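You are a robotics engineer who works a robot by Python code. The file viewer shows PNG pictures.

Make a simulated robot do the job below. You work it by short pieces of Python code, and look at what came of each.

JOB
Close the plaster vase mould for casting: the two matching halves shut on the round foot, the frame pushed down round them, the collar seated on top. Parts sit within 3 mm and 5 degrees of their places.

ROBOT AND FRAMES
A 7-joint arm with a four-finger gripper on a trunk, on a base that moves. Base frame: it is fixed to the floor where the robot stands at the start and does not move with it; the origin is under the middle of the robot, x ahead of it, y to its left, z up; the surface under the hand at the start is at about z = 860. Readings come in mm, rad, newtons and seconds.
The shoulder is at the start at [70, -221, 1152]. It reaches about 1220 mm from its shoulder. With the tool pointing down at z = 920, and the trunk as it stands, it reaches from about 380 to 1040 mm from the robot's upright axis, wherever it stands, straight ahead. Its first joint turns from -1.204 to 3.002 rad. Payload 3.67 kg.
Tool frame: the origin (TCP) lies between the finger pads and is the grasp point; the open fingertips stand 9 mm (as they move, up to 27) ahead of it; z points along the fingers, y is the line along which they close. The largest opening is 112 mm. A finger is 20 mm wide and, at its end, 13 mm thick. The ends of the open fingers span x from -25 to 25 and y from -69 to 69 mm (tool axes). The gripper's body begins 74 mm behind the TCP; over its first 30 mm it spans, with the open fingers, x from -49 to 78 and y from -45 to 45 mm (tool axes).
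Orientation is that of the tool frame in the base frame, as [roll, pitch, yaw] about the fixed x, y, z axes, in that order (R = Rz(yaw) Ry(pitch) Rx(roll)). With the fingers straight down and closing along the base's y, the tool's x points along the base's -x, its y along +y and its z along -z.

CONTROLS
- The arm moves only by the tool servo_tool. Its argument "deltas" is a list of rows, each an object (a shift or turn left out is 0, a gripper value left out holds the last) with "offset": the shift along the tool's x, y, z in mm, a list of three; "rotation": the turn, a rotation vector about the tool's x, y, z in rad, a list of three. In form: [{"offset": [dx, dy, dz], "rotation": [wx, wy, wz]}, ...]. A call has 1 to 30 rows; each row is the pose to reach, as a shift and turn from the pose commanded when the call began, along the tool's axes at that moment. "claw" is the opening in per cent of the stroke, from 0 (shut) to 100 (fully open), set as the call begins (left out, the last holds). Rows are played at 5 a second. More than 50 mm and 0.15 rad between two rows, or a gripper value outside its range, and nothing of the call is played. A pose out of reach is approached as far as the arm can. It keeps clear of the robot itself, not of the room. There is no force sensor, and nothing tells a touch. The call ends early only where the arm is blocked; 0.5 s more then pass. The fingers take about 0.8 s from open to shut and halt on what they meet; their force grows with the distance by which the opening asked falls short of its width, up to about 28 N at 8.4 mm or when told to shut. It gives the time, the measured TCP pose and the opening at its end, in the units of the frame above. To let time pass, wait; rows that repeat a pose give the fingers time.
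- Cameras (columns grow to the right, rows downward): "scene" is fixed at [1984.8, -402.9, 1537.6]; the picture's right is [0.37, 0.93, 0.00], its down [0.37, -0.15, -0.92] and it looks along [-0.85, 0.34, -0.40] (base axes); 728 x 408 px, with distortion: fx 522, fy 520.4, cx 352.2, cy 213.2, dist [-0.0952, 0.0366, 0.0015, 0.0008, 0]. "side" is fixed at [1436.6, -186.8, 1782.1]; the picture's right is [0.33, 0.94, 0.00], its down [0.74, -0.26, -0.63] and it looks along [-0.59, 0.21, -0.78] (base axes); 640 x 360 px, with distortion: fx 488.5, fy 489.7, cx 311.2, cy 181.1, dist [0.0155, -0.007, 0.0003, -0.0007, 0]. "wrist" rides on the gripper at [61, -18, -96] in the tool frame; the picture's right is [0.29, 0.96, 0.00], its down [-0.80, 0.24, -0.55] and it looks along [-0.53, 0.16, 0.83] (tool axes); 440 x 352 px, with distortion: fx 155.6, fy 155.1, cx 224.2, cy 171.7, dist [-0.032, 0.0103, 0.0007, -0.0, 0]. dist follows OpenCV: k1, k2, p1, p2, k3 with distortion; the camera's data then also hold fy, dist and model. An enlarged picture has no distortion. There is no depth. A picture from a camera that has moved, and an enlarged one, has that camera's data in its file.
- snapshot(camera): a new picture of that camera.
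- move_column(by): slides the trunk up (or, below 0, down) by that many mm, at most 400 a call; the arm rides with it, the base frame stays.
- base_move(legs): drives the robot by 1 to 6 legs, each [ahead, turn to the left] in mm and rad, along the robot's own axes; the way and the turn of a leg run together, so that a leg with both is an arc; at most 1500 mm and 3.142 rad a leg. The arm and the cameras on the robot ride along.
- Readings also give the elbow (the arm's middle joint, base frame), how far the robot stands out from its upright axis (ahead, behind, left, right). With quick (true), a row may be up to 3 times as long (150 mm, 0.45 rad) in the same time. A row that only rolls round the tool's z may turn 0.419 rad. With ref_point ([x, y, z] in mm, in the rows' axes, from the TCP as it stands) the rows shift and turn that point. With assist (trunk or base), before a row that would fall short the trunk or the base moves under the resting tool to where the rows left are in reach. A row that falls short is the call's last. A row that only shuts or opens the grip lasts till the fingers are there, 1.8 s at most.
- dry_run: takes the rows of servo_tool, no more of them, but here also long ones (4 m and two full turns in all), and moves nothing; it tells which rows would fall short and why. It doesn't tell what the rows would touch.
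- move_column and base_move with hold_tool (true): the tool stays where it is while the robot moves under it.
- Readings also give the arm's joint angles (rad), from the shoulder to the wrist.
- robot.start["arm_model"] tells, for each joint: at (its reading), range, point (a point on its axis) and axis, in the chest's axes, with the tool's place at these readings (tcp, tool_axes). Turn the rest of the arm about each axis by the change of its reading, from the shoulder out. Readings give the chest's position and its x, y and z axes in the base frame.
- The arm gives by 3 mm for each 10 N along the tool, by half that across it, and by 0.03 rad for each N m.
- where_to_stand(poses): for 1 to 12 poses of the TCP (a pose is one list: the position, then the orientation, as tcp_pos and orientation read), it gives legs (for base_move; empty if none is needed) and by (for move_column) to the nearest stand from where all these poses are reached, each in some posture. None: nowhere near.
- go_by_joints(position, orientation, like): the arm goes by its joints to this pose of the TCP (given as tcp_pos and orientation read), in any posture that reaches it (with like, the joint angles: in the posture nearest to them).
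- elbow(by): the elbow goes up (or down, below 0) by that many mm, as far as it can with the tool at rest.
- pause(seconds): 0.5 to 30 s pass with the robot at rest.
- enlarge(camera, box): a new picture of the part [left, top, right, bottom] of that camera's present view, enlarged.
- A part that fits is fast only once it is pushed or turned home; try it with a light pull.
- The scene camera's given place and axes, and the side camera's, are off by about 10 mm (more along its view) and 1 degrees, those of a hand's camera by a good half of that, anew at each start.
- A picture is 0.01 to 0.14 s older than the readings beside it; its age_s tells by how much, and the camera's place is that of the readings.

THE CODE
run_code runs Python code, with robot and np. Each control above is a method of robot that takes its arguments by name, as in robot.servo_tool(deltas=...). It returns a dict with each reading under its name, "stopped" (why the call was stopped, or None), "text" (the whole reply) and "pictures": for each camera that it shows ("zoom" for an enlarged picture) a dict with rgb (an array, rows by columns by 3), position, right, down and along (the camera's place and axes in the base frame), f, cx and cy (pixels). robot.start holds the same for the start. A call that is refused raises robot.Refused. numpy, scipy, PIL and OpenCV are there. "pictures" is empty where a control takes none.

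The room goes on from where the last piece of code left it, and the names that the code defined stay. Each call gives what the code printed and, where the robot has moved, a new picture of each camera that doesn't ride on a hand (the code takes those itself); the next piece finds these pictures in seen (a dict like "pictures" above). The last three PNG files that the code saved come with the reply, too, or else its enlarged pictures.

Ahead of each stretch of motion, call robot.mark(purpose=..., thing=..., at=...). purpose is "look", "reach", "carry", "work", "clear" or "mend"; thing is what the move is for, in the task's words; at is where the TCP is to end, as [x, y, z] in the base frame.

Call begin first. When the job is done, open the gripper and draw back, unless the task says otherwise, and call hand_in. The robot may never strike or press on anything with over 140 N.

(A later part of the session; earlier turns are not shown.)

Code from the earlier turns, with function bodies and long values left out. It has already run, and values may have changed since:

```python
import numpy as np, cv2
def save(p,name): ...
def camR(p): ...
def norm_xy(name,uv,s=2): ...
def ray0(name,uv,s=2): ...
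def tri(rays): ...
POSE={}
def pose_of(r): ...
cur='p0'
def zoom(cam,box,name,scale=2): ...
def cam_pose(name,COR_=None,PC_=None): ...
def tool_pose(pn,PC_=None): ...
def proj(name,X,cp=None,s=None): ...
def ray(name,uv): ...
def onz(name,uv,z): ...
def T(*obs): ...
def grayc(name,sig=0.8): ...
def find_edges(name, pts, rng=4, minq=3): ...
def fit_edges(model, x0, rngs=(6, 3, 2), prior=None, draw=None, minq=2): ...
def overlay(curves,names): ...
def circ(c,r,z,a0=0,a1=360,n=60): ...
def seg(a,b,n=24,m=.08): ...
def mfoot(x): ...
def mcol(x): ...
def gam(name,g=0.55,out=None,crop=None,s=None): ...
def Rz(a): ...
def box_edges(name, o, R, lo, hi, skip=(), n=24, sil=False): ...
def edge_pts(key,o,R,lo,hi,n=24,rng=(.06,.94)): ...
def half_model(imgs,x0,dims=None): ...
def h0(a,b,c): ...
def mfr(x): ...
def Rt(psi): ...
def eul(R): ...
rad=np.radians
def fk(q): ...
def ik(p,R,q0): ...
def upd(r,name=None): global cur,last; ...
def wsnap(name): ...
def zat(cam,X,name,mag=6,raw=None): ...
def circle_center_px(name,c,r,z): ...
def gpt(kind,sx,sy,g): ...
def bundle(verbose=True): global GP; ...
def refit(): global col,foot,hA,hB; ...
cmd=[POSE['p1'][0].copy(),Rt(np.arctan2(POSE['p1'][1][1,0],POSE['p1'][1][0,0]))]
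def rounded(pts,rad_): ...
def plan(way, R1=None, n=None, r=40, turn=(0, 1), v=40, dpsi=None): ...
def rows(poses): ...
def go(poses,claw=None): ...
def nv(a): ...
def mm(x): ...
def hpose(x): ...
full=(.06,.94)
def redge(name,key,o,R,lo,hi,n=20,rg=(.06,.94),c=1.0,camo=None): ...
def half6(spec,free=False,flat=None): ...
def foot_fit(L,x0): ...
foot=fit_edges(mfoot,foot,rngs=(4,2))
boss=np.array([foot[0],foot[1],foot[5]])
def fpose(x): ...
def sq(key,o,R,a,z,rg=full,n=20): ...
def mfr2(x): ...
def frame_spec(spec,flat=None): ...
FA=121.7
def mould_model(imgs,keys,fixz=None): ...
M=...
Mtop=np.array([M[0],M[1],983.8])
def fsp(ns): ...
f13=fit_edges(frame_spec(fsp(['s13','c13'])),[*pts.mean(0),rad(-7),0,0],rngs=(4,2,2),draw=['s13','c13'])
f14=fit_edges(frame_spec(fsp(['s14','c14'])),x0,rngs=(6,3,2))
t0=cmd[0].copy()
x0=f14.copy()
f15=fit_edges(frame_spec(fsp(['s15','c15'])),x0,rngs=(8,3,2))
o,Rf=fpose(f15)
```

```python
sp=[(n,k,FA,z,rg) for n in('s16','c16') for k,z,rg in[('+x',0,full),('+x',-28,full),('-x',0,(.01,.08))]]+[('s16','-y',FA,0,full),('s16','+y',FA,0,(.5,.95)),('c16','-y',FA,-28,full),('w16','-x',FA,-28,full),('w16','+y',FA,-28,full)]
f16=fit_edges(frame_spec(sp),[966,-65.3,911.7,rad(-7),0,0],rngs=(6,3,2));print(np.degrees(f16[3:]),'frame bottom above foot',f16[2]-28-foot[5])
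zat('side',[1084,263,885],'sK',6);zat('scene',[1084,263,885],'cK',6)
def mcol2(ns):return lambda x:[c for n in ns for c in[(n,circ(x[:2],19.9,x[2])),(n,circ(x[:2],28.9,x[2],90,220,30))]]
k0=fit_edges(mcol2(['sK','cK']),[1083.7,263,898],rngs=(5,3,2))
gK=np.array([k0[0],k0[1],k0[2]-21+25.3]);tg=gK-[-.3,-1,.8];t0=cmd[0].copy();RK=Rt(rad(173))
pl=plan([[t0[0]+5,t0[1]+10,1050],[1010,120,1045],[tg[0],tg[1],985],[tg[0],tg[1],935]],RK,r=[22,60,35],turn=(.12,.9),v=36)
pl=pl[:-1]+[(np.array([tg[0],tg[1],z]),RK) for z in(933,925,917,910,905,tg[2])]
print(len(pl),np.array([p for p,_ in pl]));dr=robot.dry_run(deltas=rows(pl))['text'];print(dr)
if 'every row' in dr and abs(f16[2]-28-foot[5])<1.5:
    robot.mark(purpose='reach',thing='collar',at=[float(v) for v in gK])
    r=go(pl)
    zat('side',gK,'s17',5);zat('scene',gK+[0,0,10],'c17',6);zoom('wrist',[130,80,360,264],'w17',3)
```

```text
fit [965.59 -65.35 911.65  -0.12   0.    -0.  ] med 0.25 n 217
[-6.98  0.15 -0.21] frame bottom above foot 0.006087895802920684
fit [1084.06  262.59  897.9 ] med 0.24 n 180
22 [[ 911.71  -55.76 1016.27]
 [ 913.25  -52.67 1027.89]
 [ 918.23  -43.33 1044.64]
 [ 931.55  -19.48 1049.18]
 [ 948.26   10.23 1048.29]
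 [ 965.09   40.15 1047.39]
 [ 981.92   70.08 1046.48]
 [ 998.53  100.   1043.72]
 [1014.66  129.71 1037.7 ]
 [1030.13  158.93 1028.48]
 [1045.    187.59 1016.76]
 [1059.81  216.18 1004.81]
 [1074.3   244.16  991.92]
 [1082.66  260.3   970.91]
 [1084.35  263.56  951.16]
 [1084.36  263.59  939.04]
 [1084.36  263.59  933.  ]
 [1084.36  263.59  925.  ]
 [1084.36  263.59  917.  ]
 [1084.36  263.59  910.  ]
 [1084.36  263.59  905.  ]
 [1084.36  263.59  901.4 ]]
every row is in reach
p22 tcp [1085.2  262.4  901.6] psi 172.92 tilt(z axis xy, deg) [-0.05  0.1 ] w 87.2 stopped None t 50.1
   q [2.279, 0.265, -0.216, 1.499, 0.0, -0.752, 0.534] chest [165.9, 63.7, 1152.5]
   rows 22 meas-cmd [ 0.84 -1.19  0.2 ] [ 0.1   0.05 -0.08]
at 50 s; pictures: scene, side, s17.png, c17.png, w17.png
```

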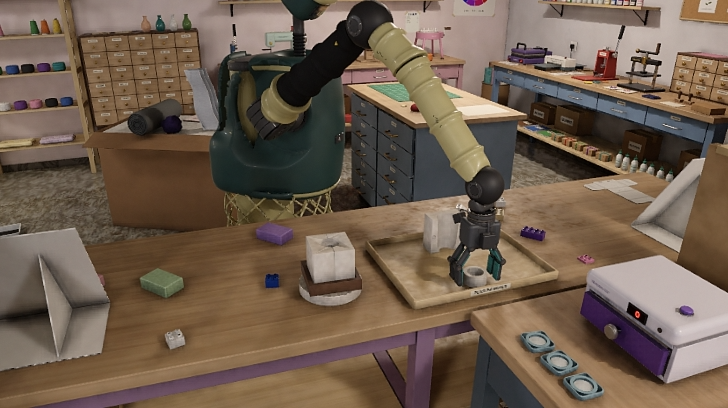

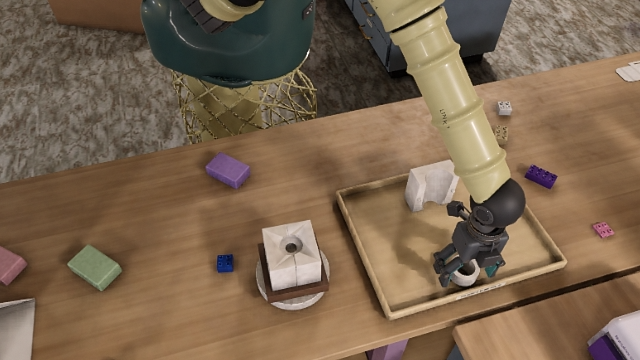

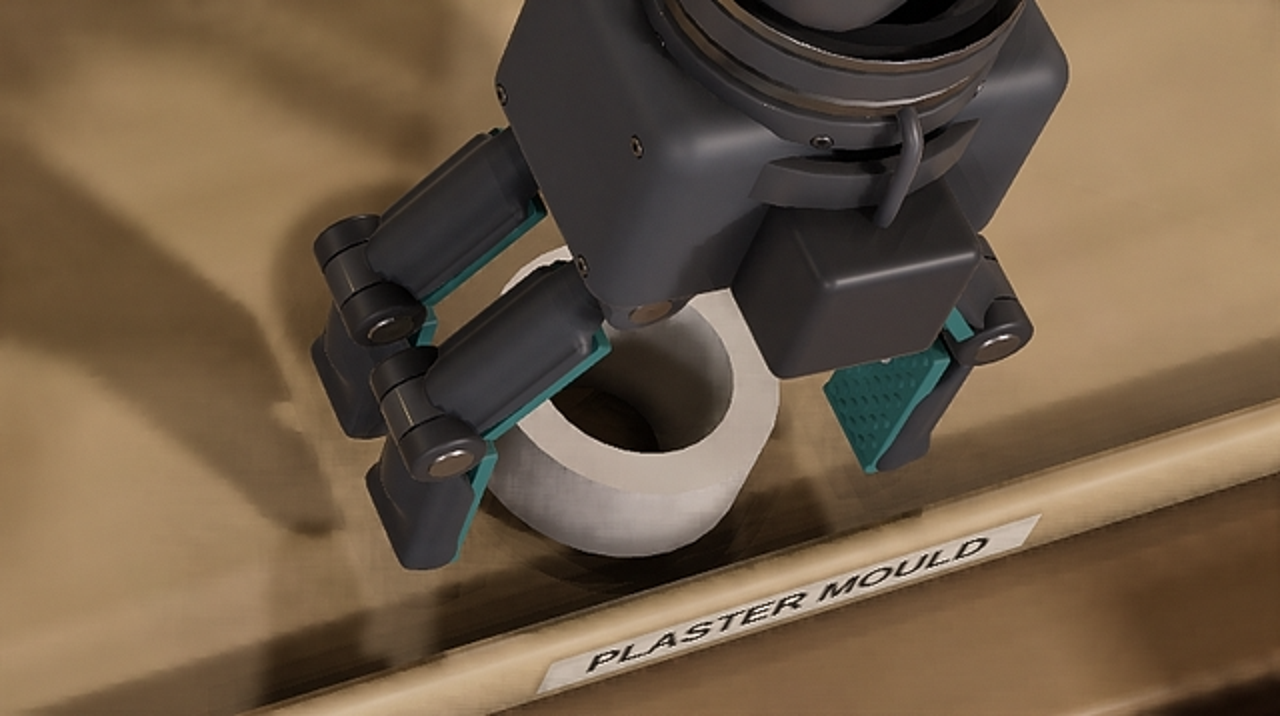

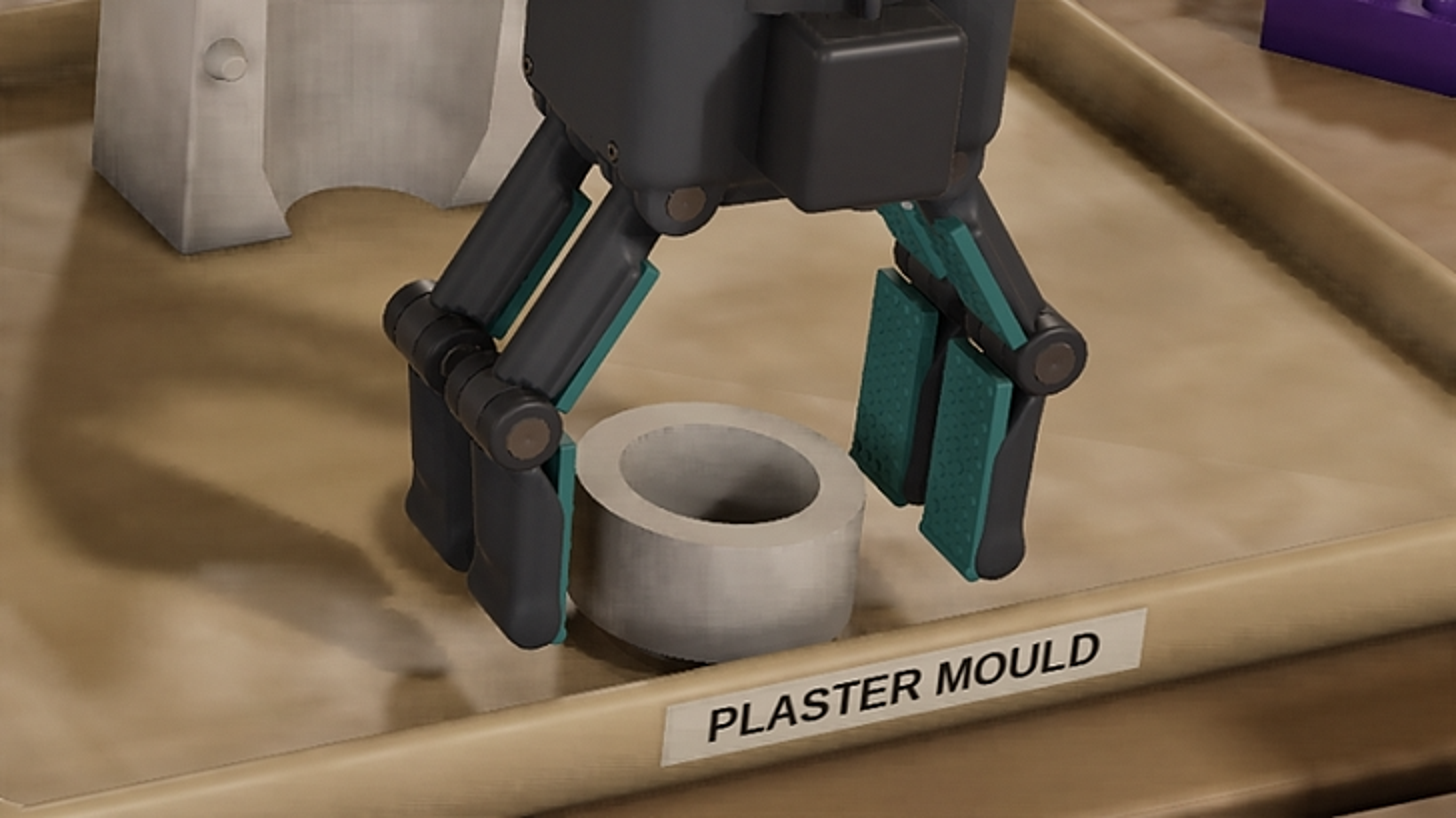

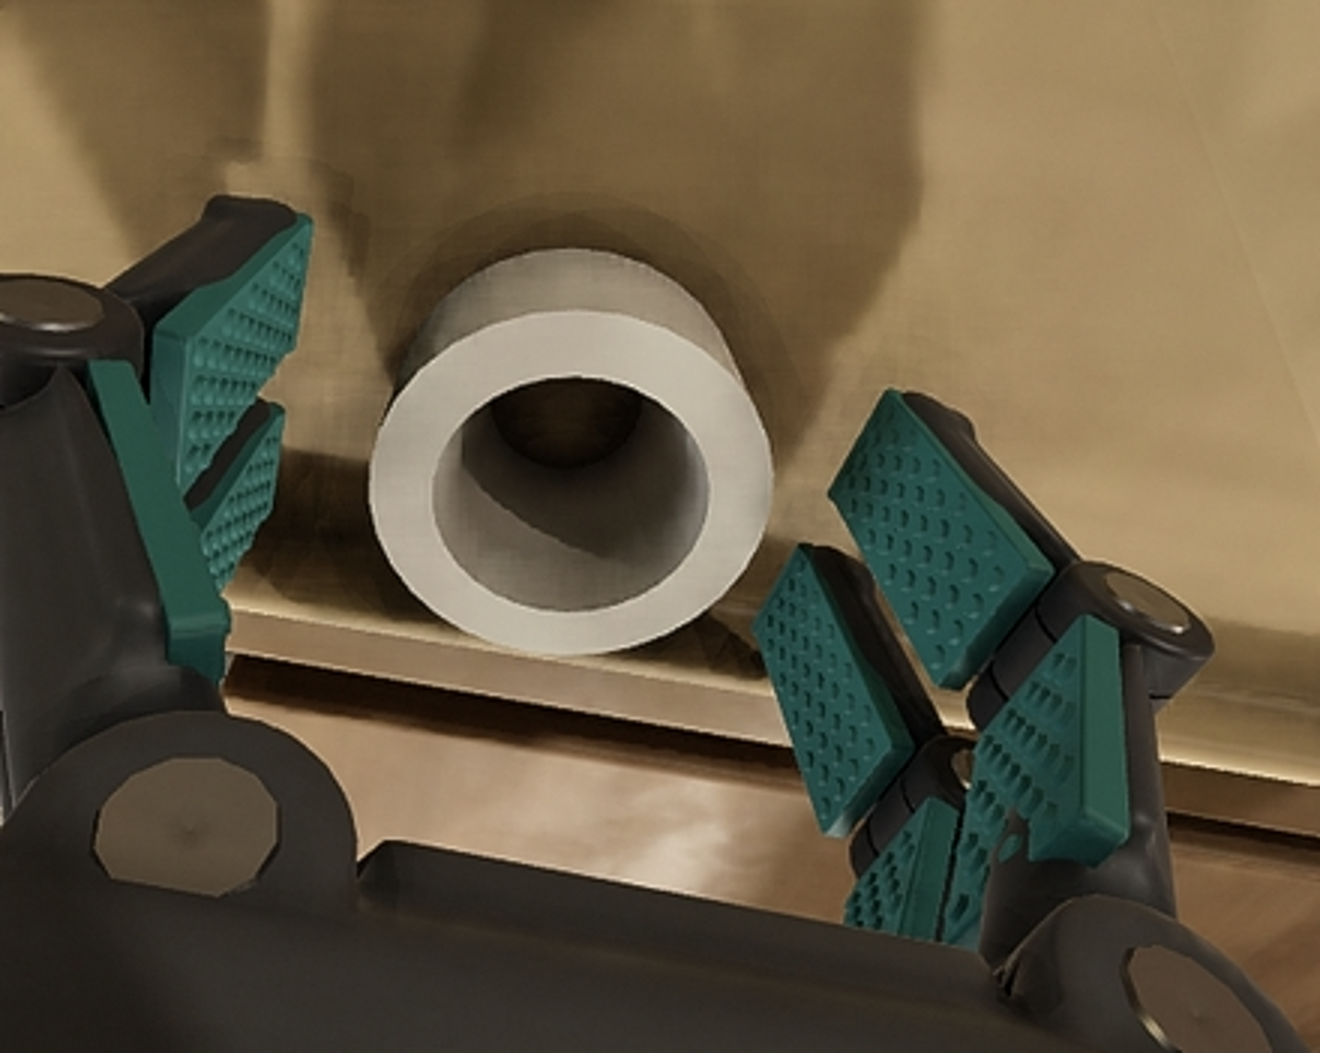

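```python
r=go([(cmd[0],cmd[1])],claw=0)
assert 53<r['grip_width']<61
t0=cmd[0].copy();hov=Mtop+[0,0,38+11]-np.array([0,-1.2,.5])
pl=plan([[t0[0],t0[1],985],[1010,60,1060],[hov[0],hov[1],1058],hov],r=[50,50,20],v=32)
print(len(pl),np.array([p for p,_ in pl]));dr=robot.dry_run(deltas=rows(pl))['text'];print(dr)
if 'every row' in dr:
    robot.mark(purpose='carry',thing='collar',at=[float(v) for v in hov-[0,0,18]])
    r=go(pl)
    zat('side',Mtop+[0,0,10],'s18',5);zat('scene',Mtop+[0,0,10],'c18',6);zoom('wrist',[130,70,360,254],'w18',3)
```

```text
p23 tcp [1085.   261.8  901.5] psi 172.92 tilt(z axis xy, deg) [-0.16  0.11] w 56.0 stopped None t 51.4
   q [2.279, 0.267, -0.216, 1.497, 0.0, -0.754, 0.532] chest [165.9, 63.7, 1152.5]
   rows 1 meas-cmd [ 0.64 -1.79  0.1 ] [ 0.11  0.16 -0.08]
19 [[1084.36  263.59  904.73]
 [1084.36  263.59  914.7 ]
 [1084.36  263.59  931.32]
 [1083.65  261.64  954.44]
 [1079.17  249.37  980.78]
 [1070.39  225.34  998.82]
 [1060.18  197.39 1009.39]
 [1049.95  169.36 1019.71]
 [1039.71  141.33 1030.04]
 [1029.47  113.29 1040.37]
 [1019.16   85.03 1049.93]
 [1008.64   55.95 1056.27]
 [ 998.02   26.37 1059.1 ]
 [ 987.42   -3.38 1058.98]
 [ 977.44  -31.36 1058.53]
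 [ 969.68  -53.16 1057.08]
 [ 966.03  -63.4  1045.52]
 [ 965.73  -64.23 1035.62]
 [ 965.73  -64.23 1032.3 ]]
every row is in reach
p24 tcp [ 967.1  -66.4 1031.8] psi 172.92 tilt(z axis xy, deg) [-0.22  0.06] w 56.0 stopped None t 56.1
   q [2.855, 0.382, -0.679, 1.984, -0.159, -0.703, 0.237] chest [165.8, 63.7, 1151.6]
   rows 19 meas-cmd [ 1.37 -2.17 -0.5 ] [ 0.06  0.22 -0.08]
at 56 s; pictures: scene, side, s18.png, c18.png, w18.png
```

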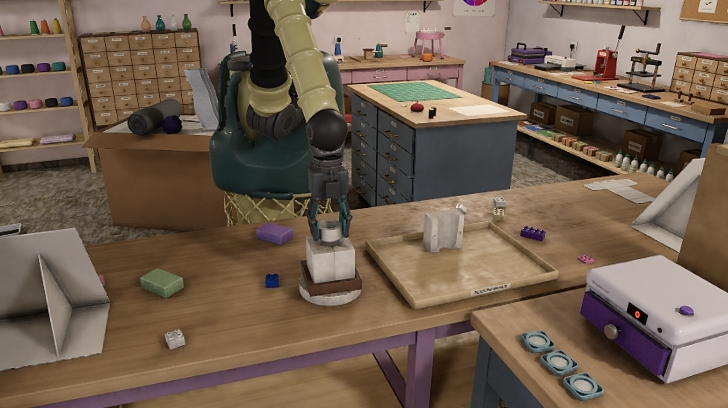

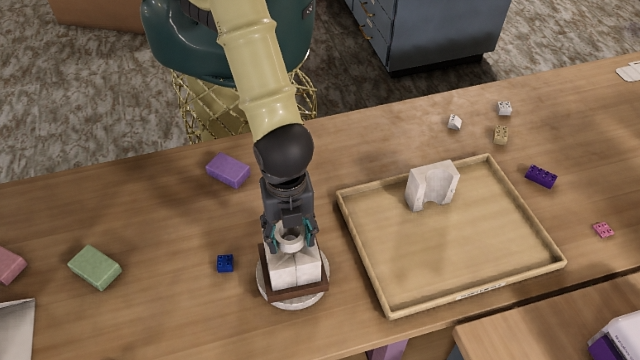

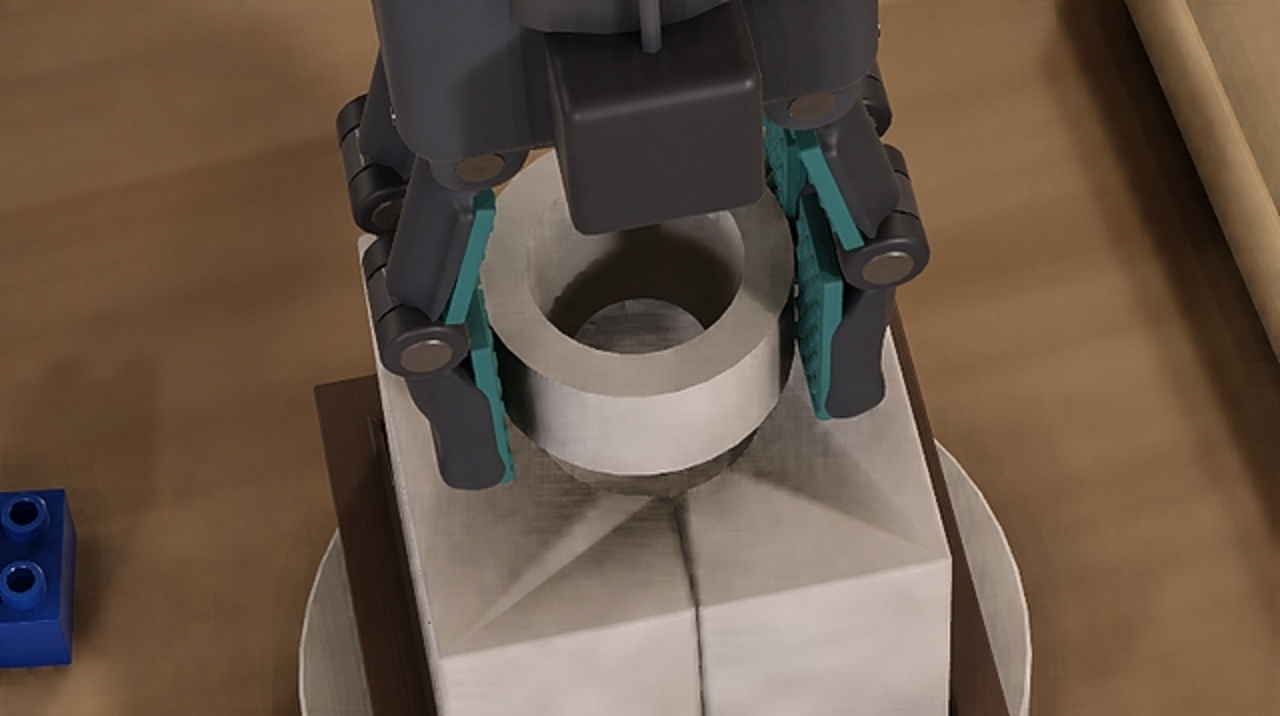

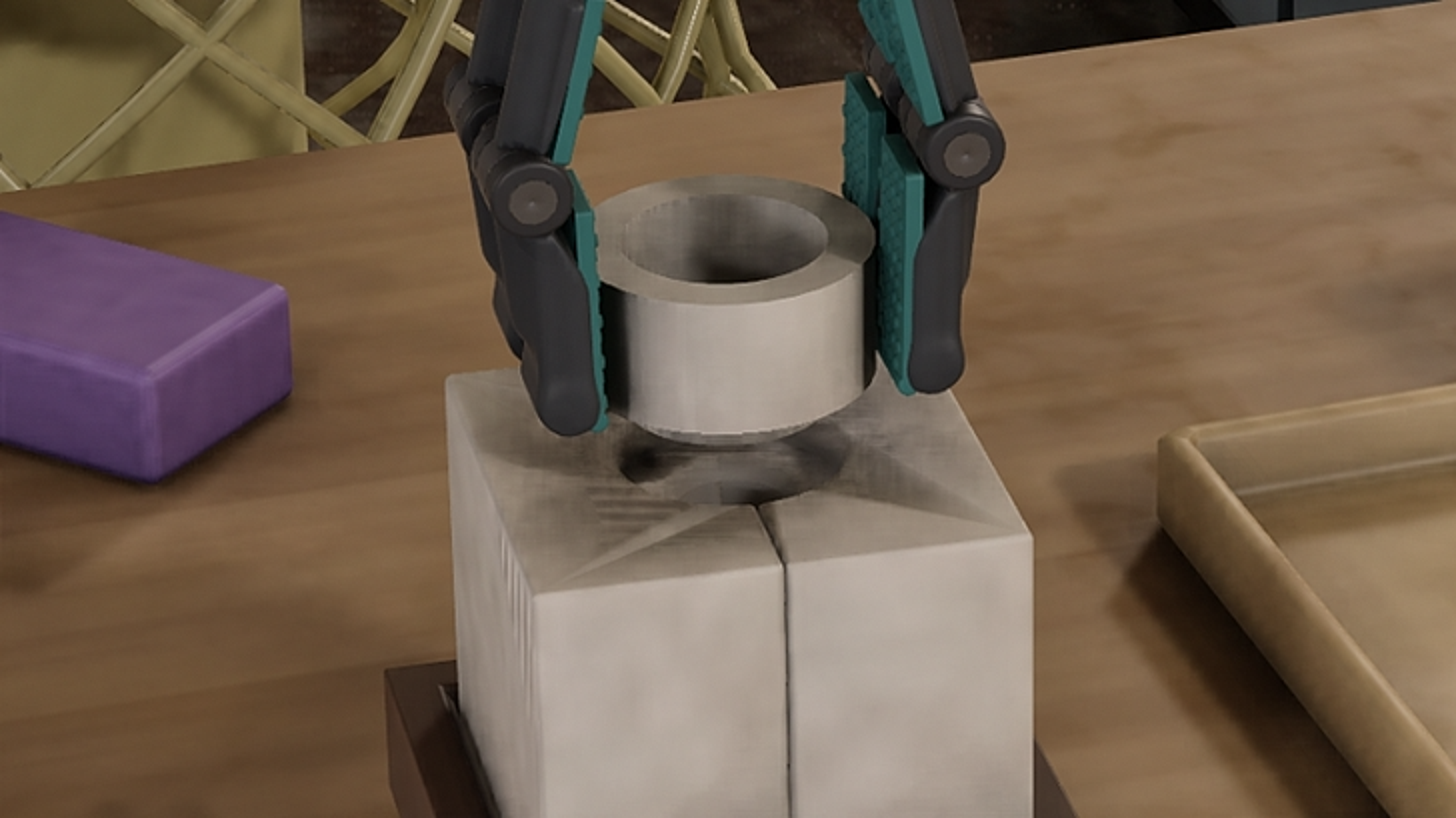

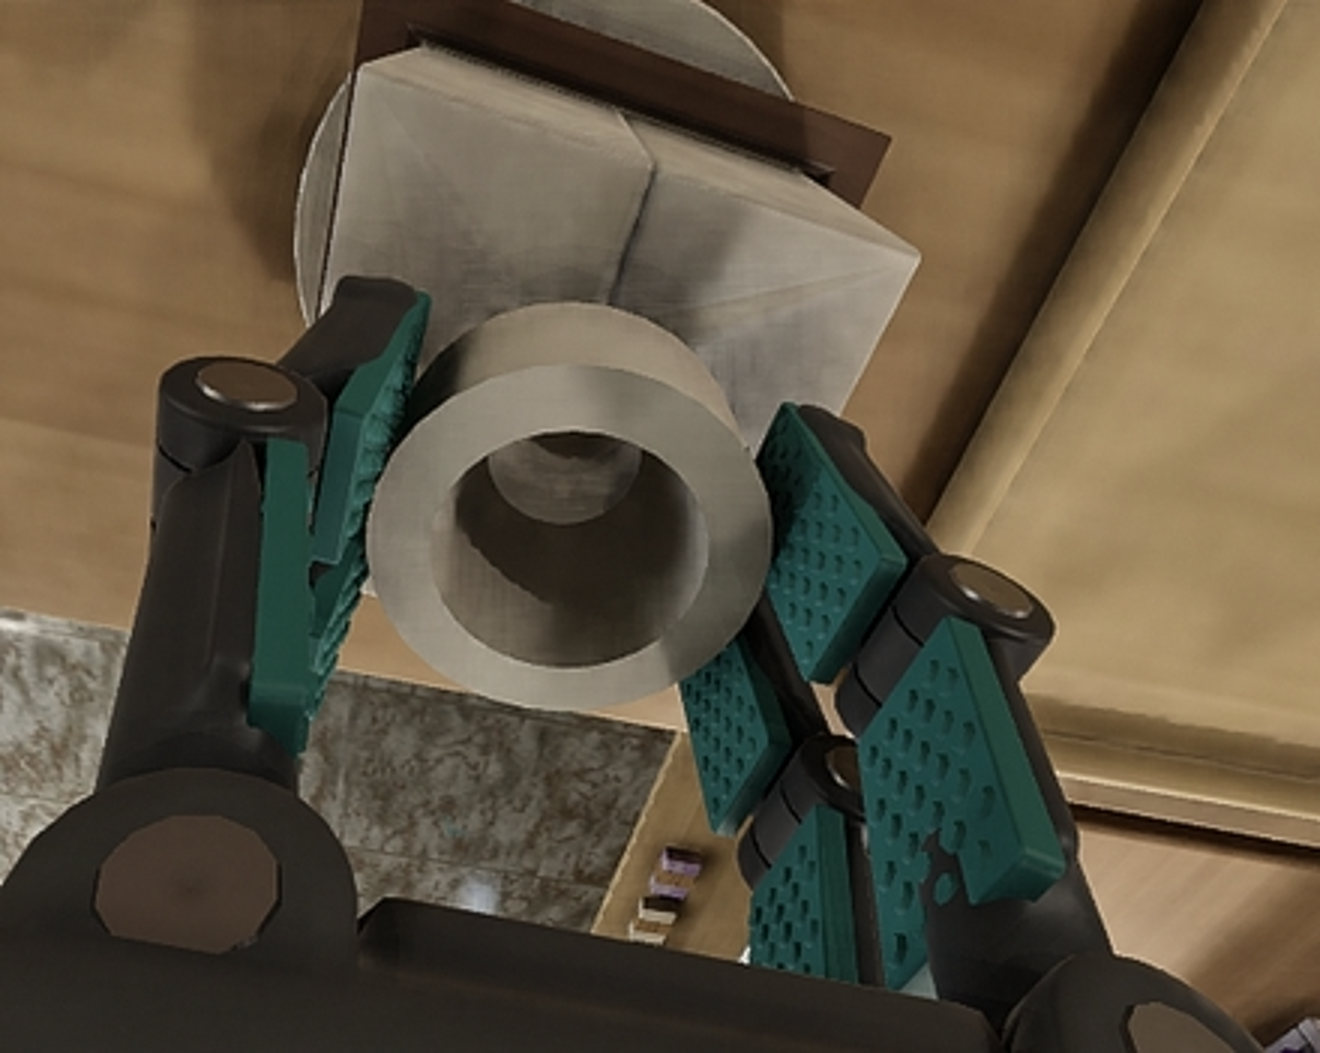

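```python
def mk18(s_,c_):return lambda x:[(s_,circ(x[:2],19.9,x[2],-100,80,40)),(s_,circ(x[:2],28.9,x[2],-60,40,20)),(s_,circ(x[:2],28.9,x[3],-55,25,20)),(c_,circ(x[:2],19.9,x[2])),(c_,circ(x[:2],28.9,x[2],110,215,30)),(c_,circ(x[:2],28.9,x[3],-70,-35,12)),(c_,circ(x[:2],28.9,x[3],0,40,12))]
k1=fit_edges(mk18('s18','c18'),[966,-66,1028.3,1001.3],rngs=(8,3,2),draw=['s18','c18'])
rc=fit_edges(lambda x:[(n,circ(x[:2],x[2],x[3],-110,80,50)) for n in('s9','c9')],[965.7,-65.4,21.8,983.8],rngs=(5,3,2))
M2=fit_edges(mould_model(['s16','c16'],[((0,0,1),full),((1,1,1),full),((2,1,0),(.35,.95)),((2,0,1),(.45,.95)),((0,1,1),(.02,.2)),((0,1,1),(.85,.98))]),M,rngs=(4,2),prior=lambda x:[(x[2]-M[2])*5,(x[6]-M[6])*5])
print('collar - recess',k1[:2]-rc[:2],'shoulder above top',k1[3]-983.8,'collar - mould centre',k1[:2]-M2[:2])
```

```text
fit [ 966.08  -65.83 1029.47 1002.41] med 0.24 n 186
fit [965.86 -65.29  22.35 983.57] med 0.27 n 97
fit [966.1  -65.44 883.97   1.45  96.03  94.62  99.91] med 0.23 n 285
collar - recess [ 0.23 -0.54] shoulder above top 18.61304314608344 collar - mould centre [-0.02 -0.39]
at 56 s; pictures: o_s18.png, o_c18.png
```

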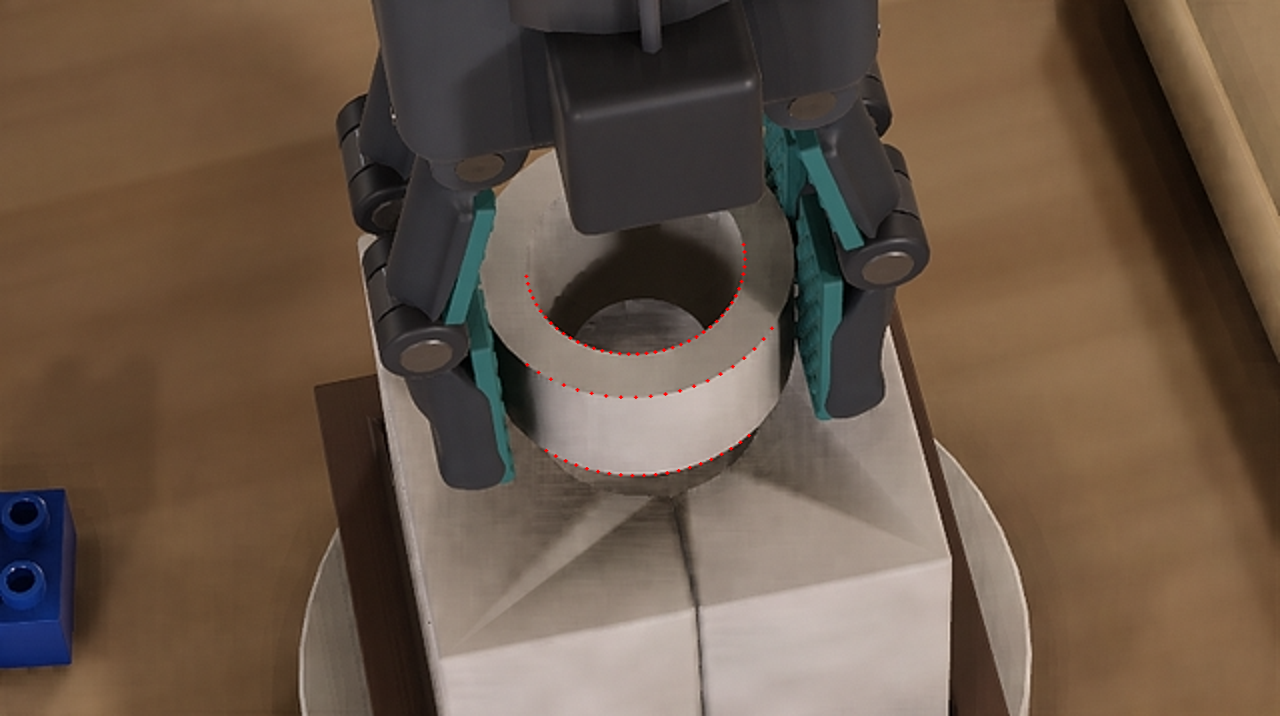

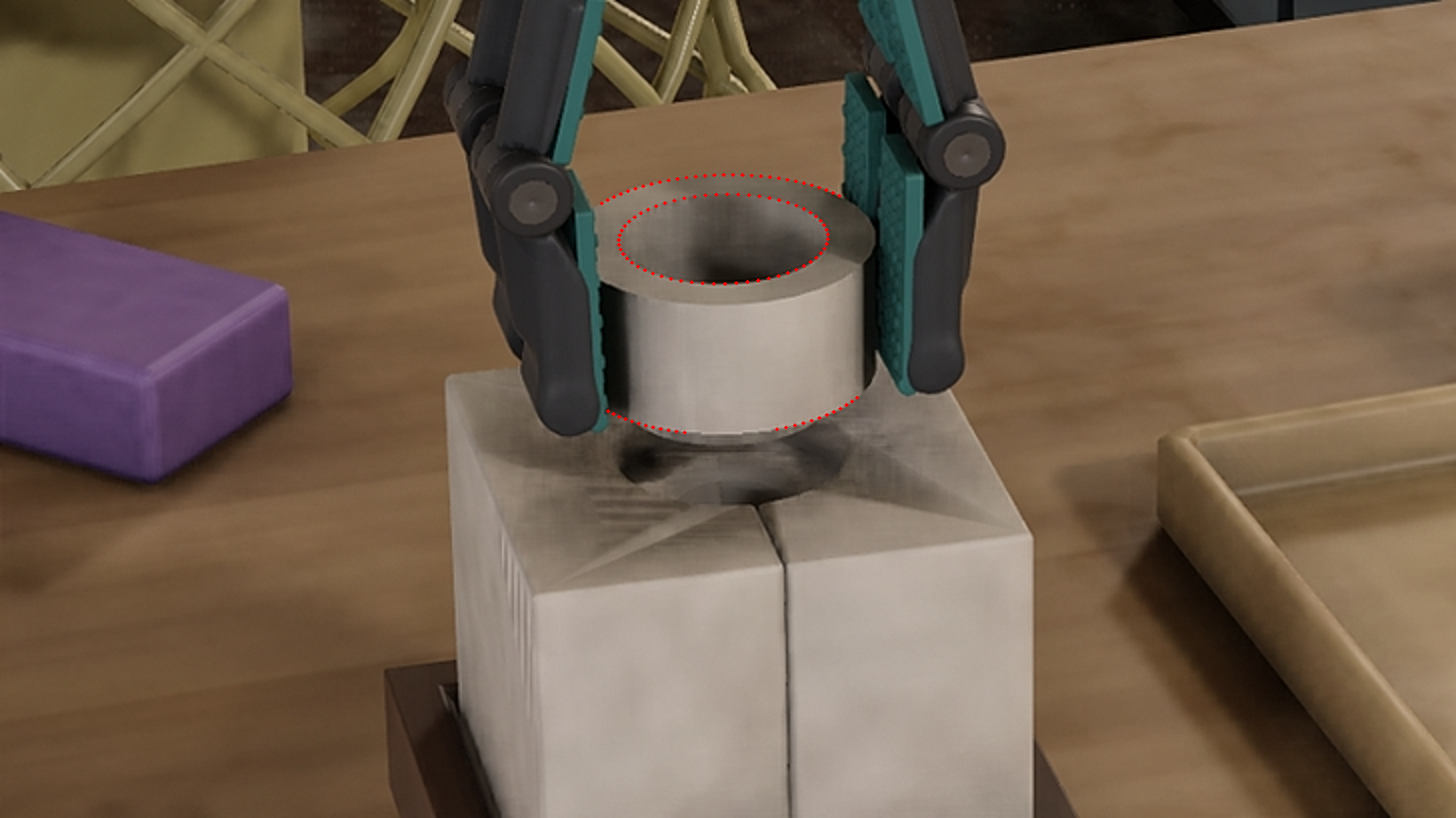

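```python
t0=cmd[0].copy()
robot.mark(purpose='carry',thing='collar',at=[float(v) for v in t0+[-.2,.3,-19.6]])
r=go(plan([t0+[-.2,.3,-4],t0+[-.2,.3,-19.6]],r=2,n=7))
zat('side',Mtop+[0,0,10],'s19',5);zat('scene',Mtop+[0,0,10],'c19',6)
k2=fit_edges(mk18('s19','c19'),k1+[0,.3,-18.6,-18.6],rngs=(8,3,2));print('collar - recess',k2[:2]-rc[:2],'shoulder above top',k2[3]-983.8,'top',k2[2]-983.8)
```

```text
p25 tcp [ 965.7  -65.2 1013.5] psi 172.92 tilt(z axis xy, deg) [-0.11  0.05] w 56.0 stopped None t 57.6
   q [2.833, 0.396, -0.674, 1.997, -0.159, -0.665, 0.237] chest [165.6, 63.7, 1151.7]
   rows 7 meas-cmd [ 0.17 -1.27  0.8 ] [ 0.05  0.11 -0.08]
fit [ 964.38  -64.56 1011.04  984.01] med 0.19 n 186
collar - recess [-1.48  0.73] shoulder above top 0.21116414486823487 top 27.243408171963893
at 58 s; pictures: scene, side, s19.png, c19.png
```

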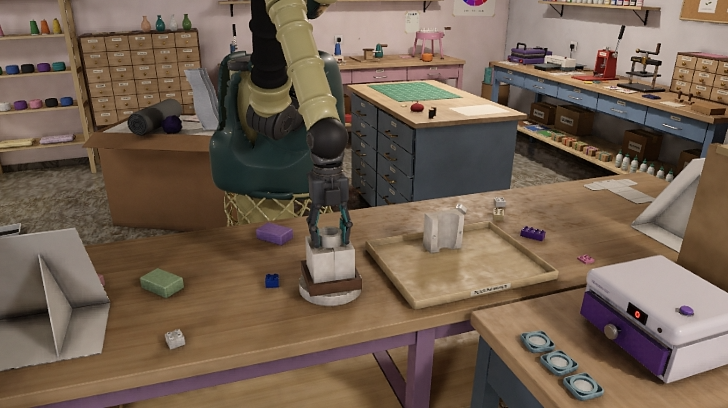

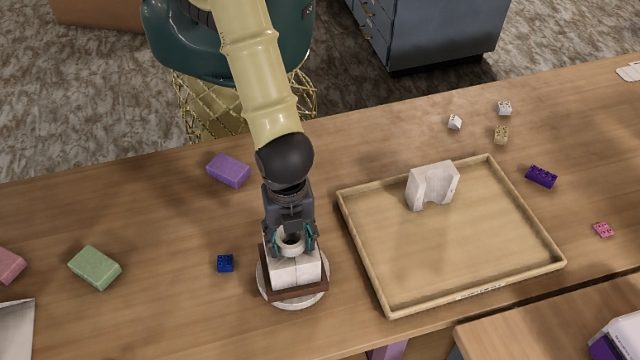

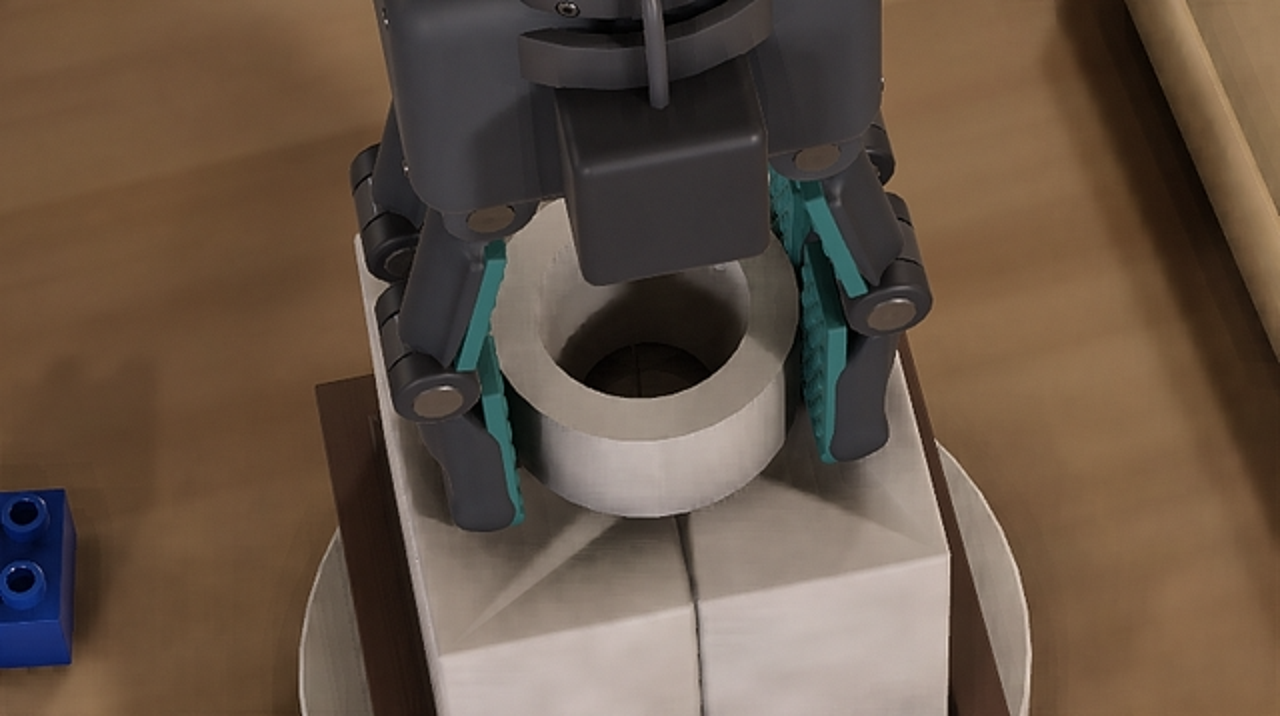

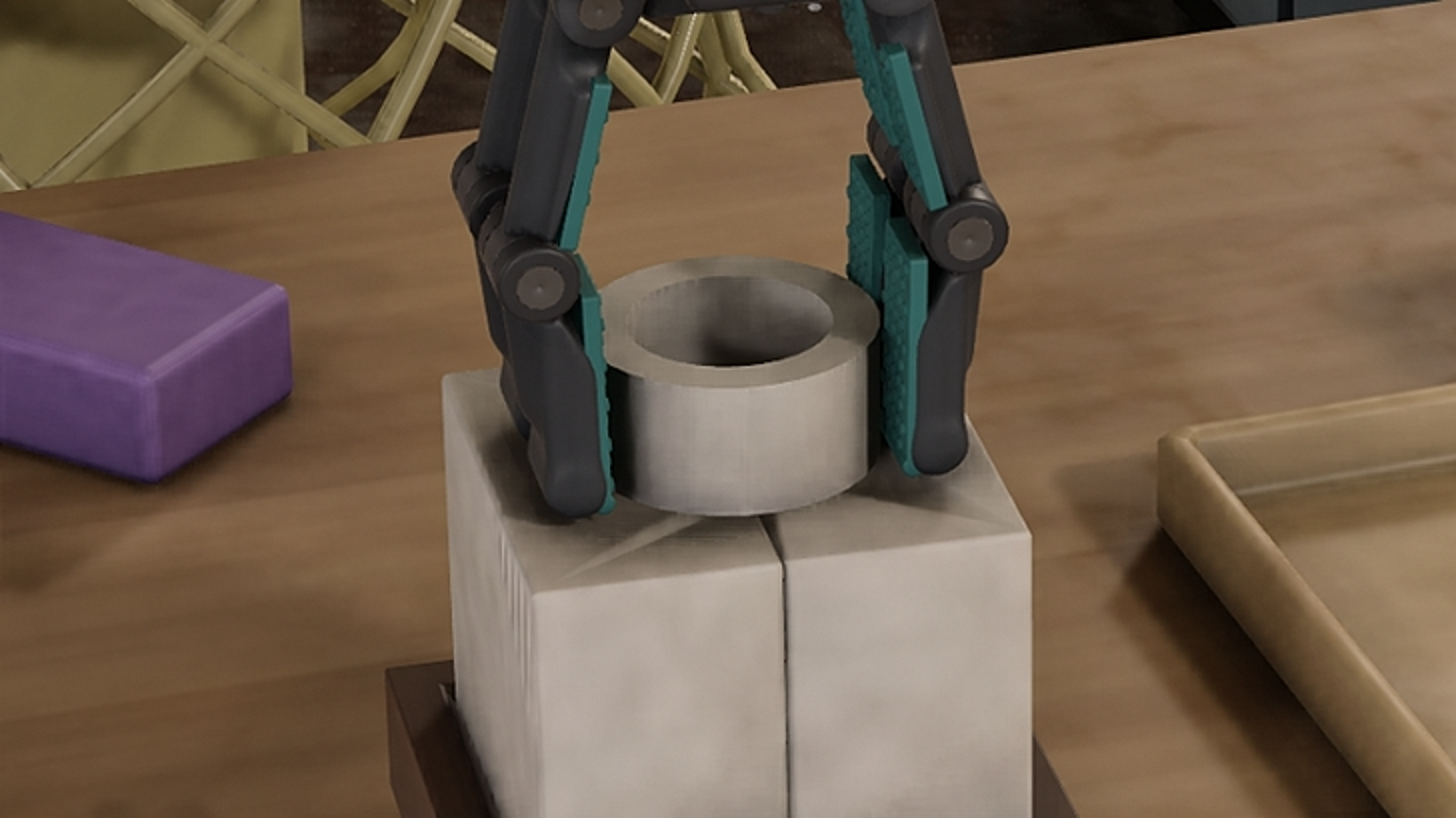

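```python
t0=cmd[0].copy();end=t0+[-70,15,150]
robot.mark(purpose='clear',thing='collar',at=[float(v) for v in end])
r=go([(cmd[0],cmd[1])],claw=100)
assert r['grip_width']>105
pl=plan([t0+[0,0,85],end],r=35,v=30);dr=robot.dry_run(deltas=rows(pl))['text'];print(dr)
r=go(pl)
zat('side',boss+[0,0,60],'s20',3.6);zat('scene',boss+[0,0,50],'c20',5);zoom('wrist',[150,110,330,254],'w20',3);
```

```text
p26 tcp [ 965.4  -64.7 1011.9] psi 172.92 tilt(z axis xy, deg) [-0.09  0.22] w 112.0 stopped None t 58.4
   q [2.833, 0.4, -0.674, 1.997, -0.157, -0.663, 0.237] chest [165.7, 63.8, 1151.6]
   rows 1 meas-cmd [-0.13 -0.77 -0.8 ] [ 0.22  0.09 -0.08]
every row is in reach
p27 tcp [ 895.7  -50.7 1165.2] psi 172.92 tilt(z axis xy, deg) [0.04 0.32] w 112.0 stopped None t 60.5
   q [2.836, -0.037, -0.895, 2.061, 0.326, -0.941, -0.192] chest [165.6, 63.7, 1151.4]
   rows 8 meas-cmd [ 0.17 -1.77  2.5 ] [ 0.32 -0.04 -0.08]
at 60 s; pictures: scene, side, s20.png, c20.png, w20.png
```

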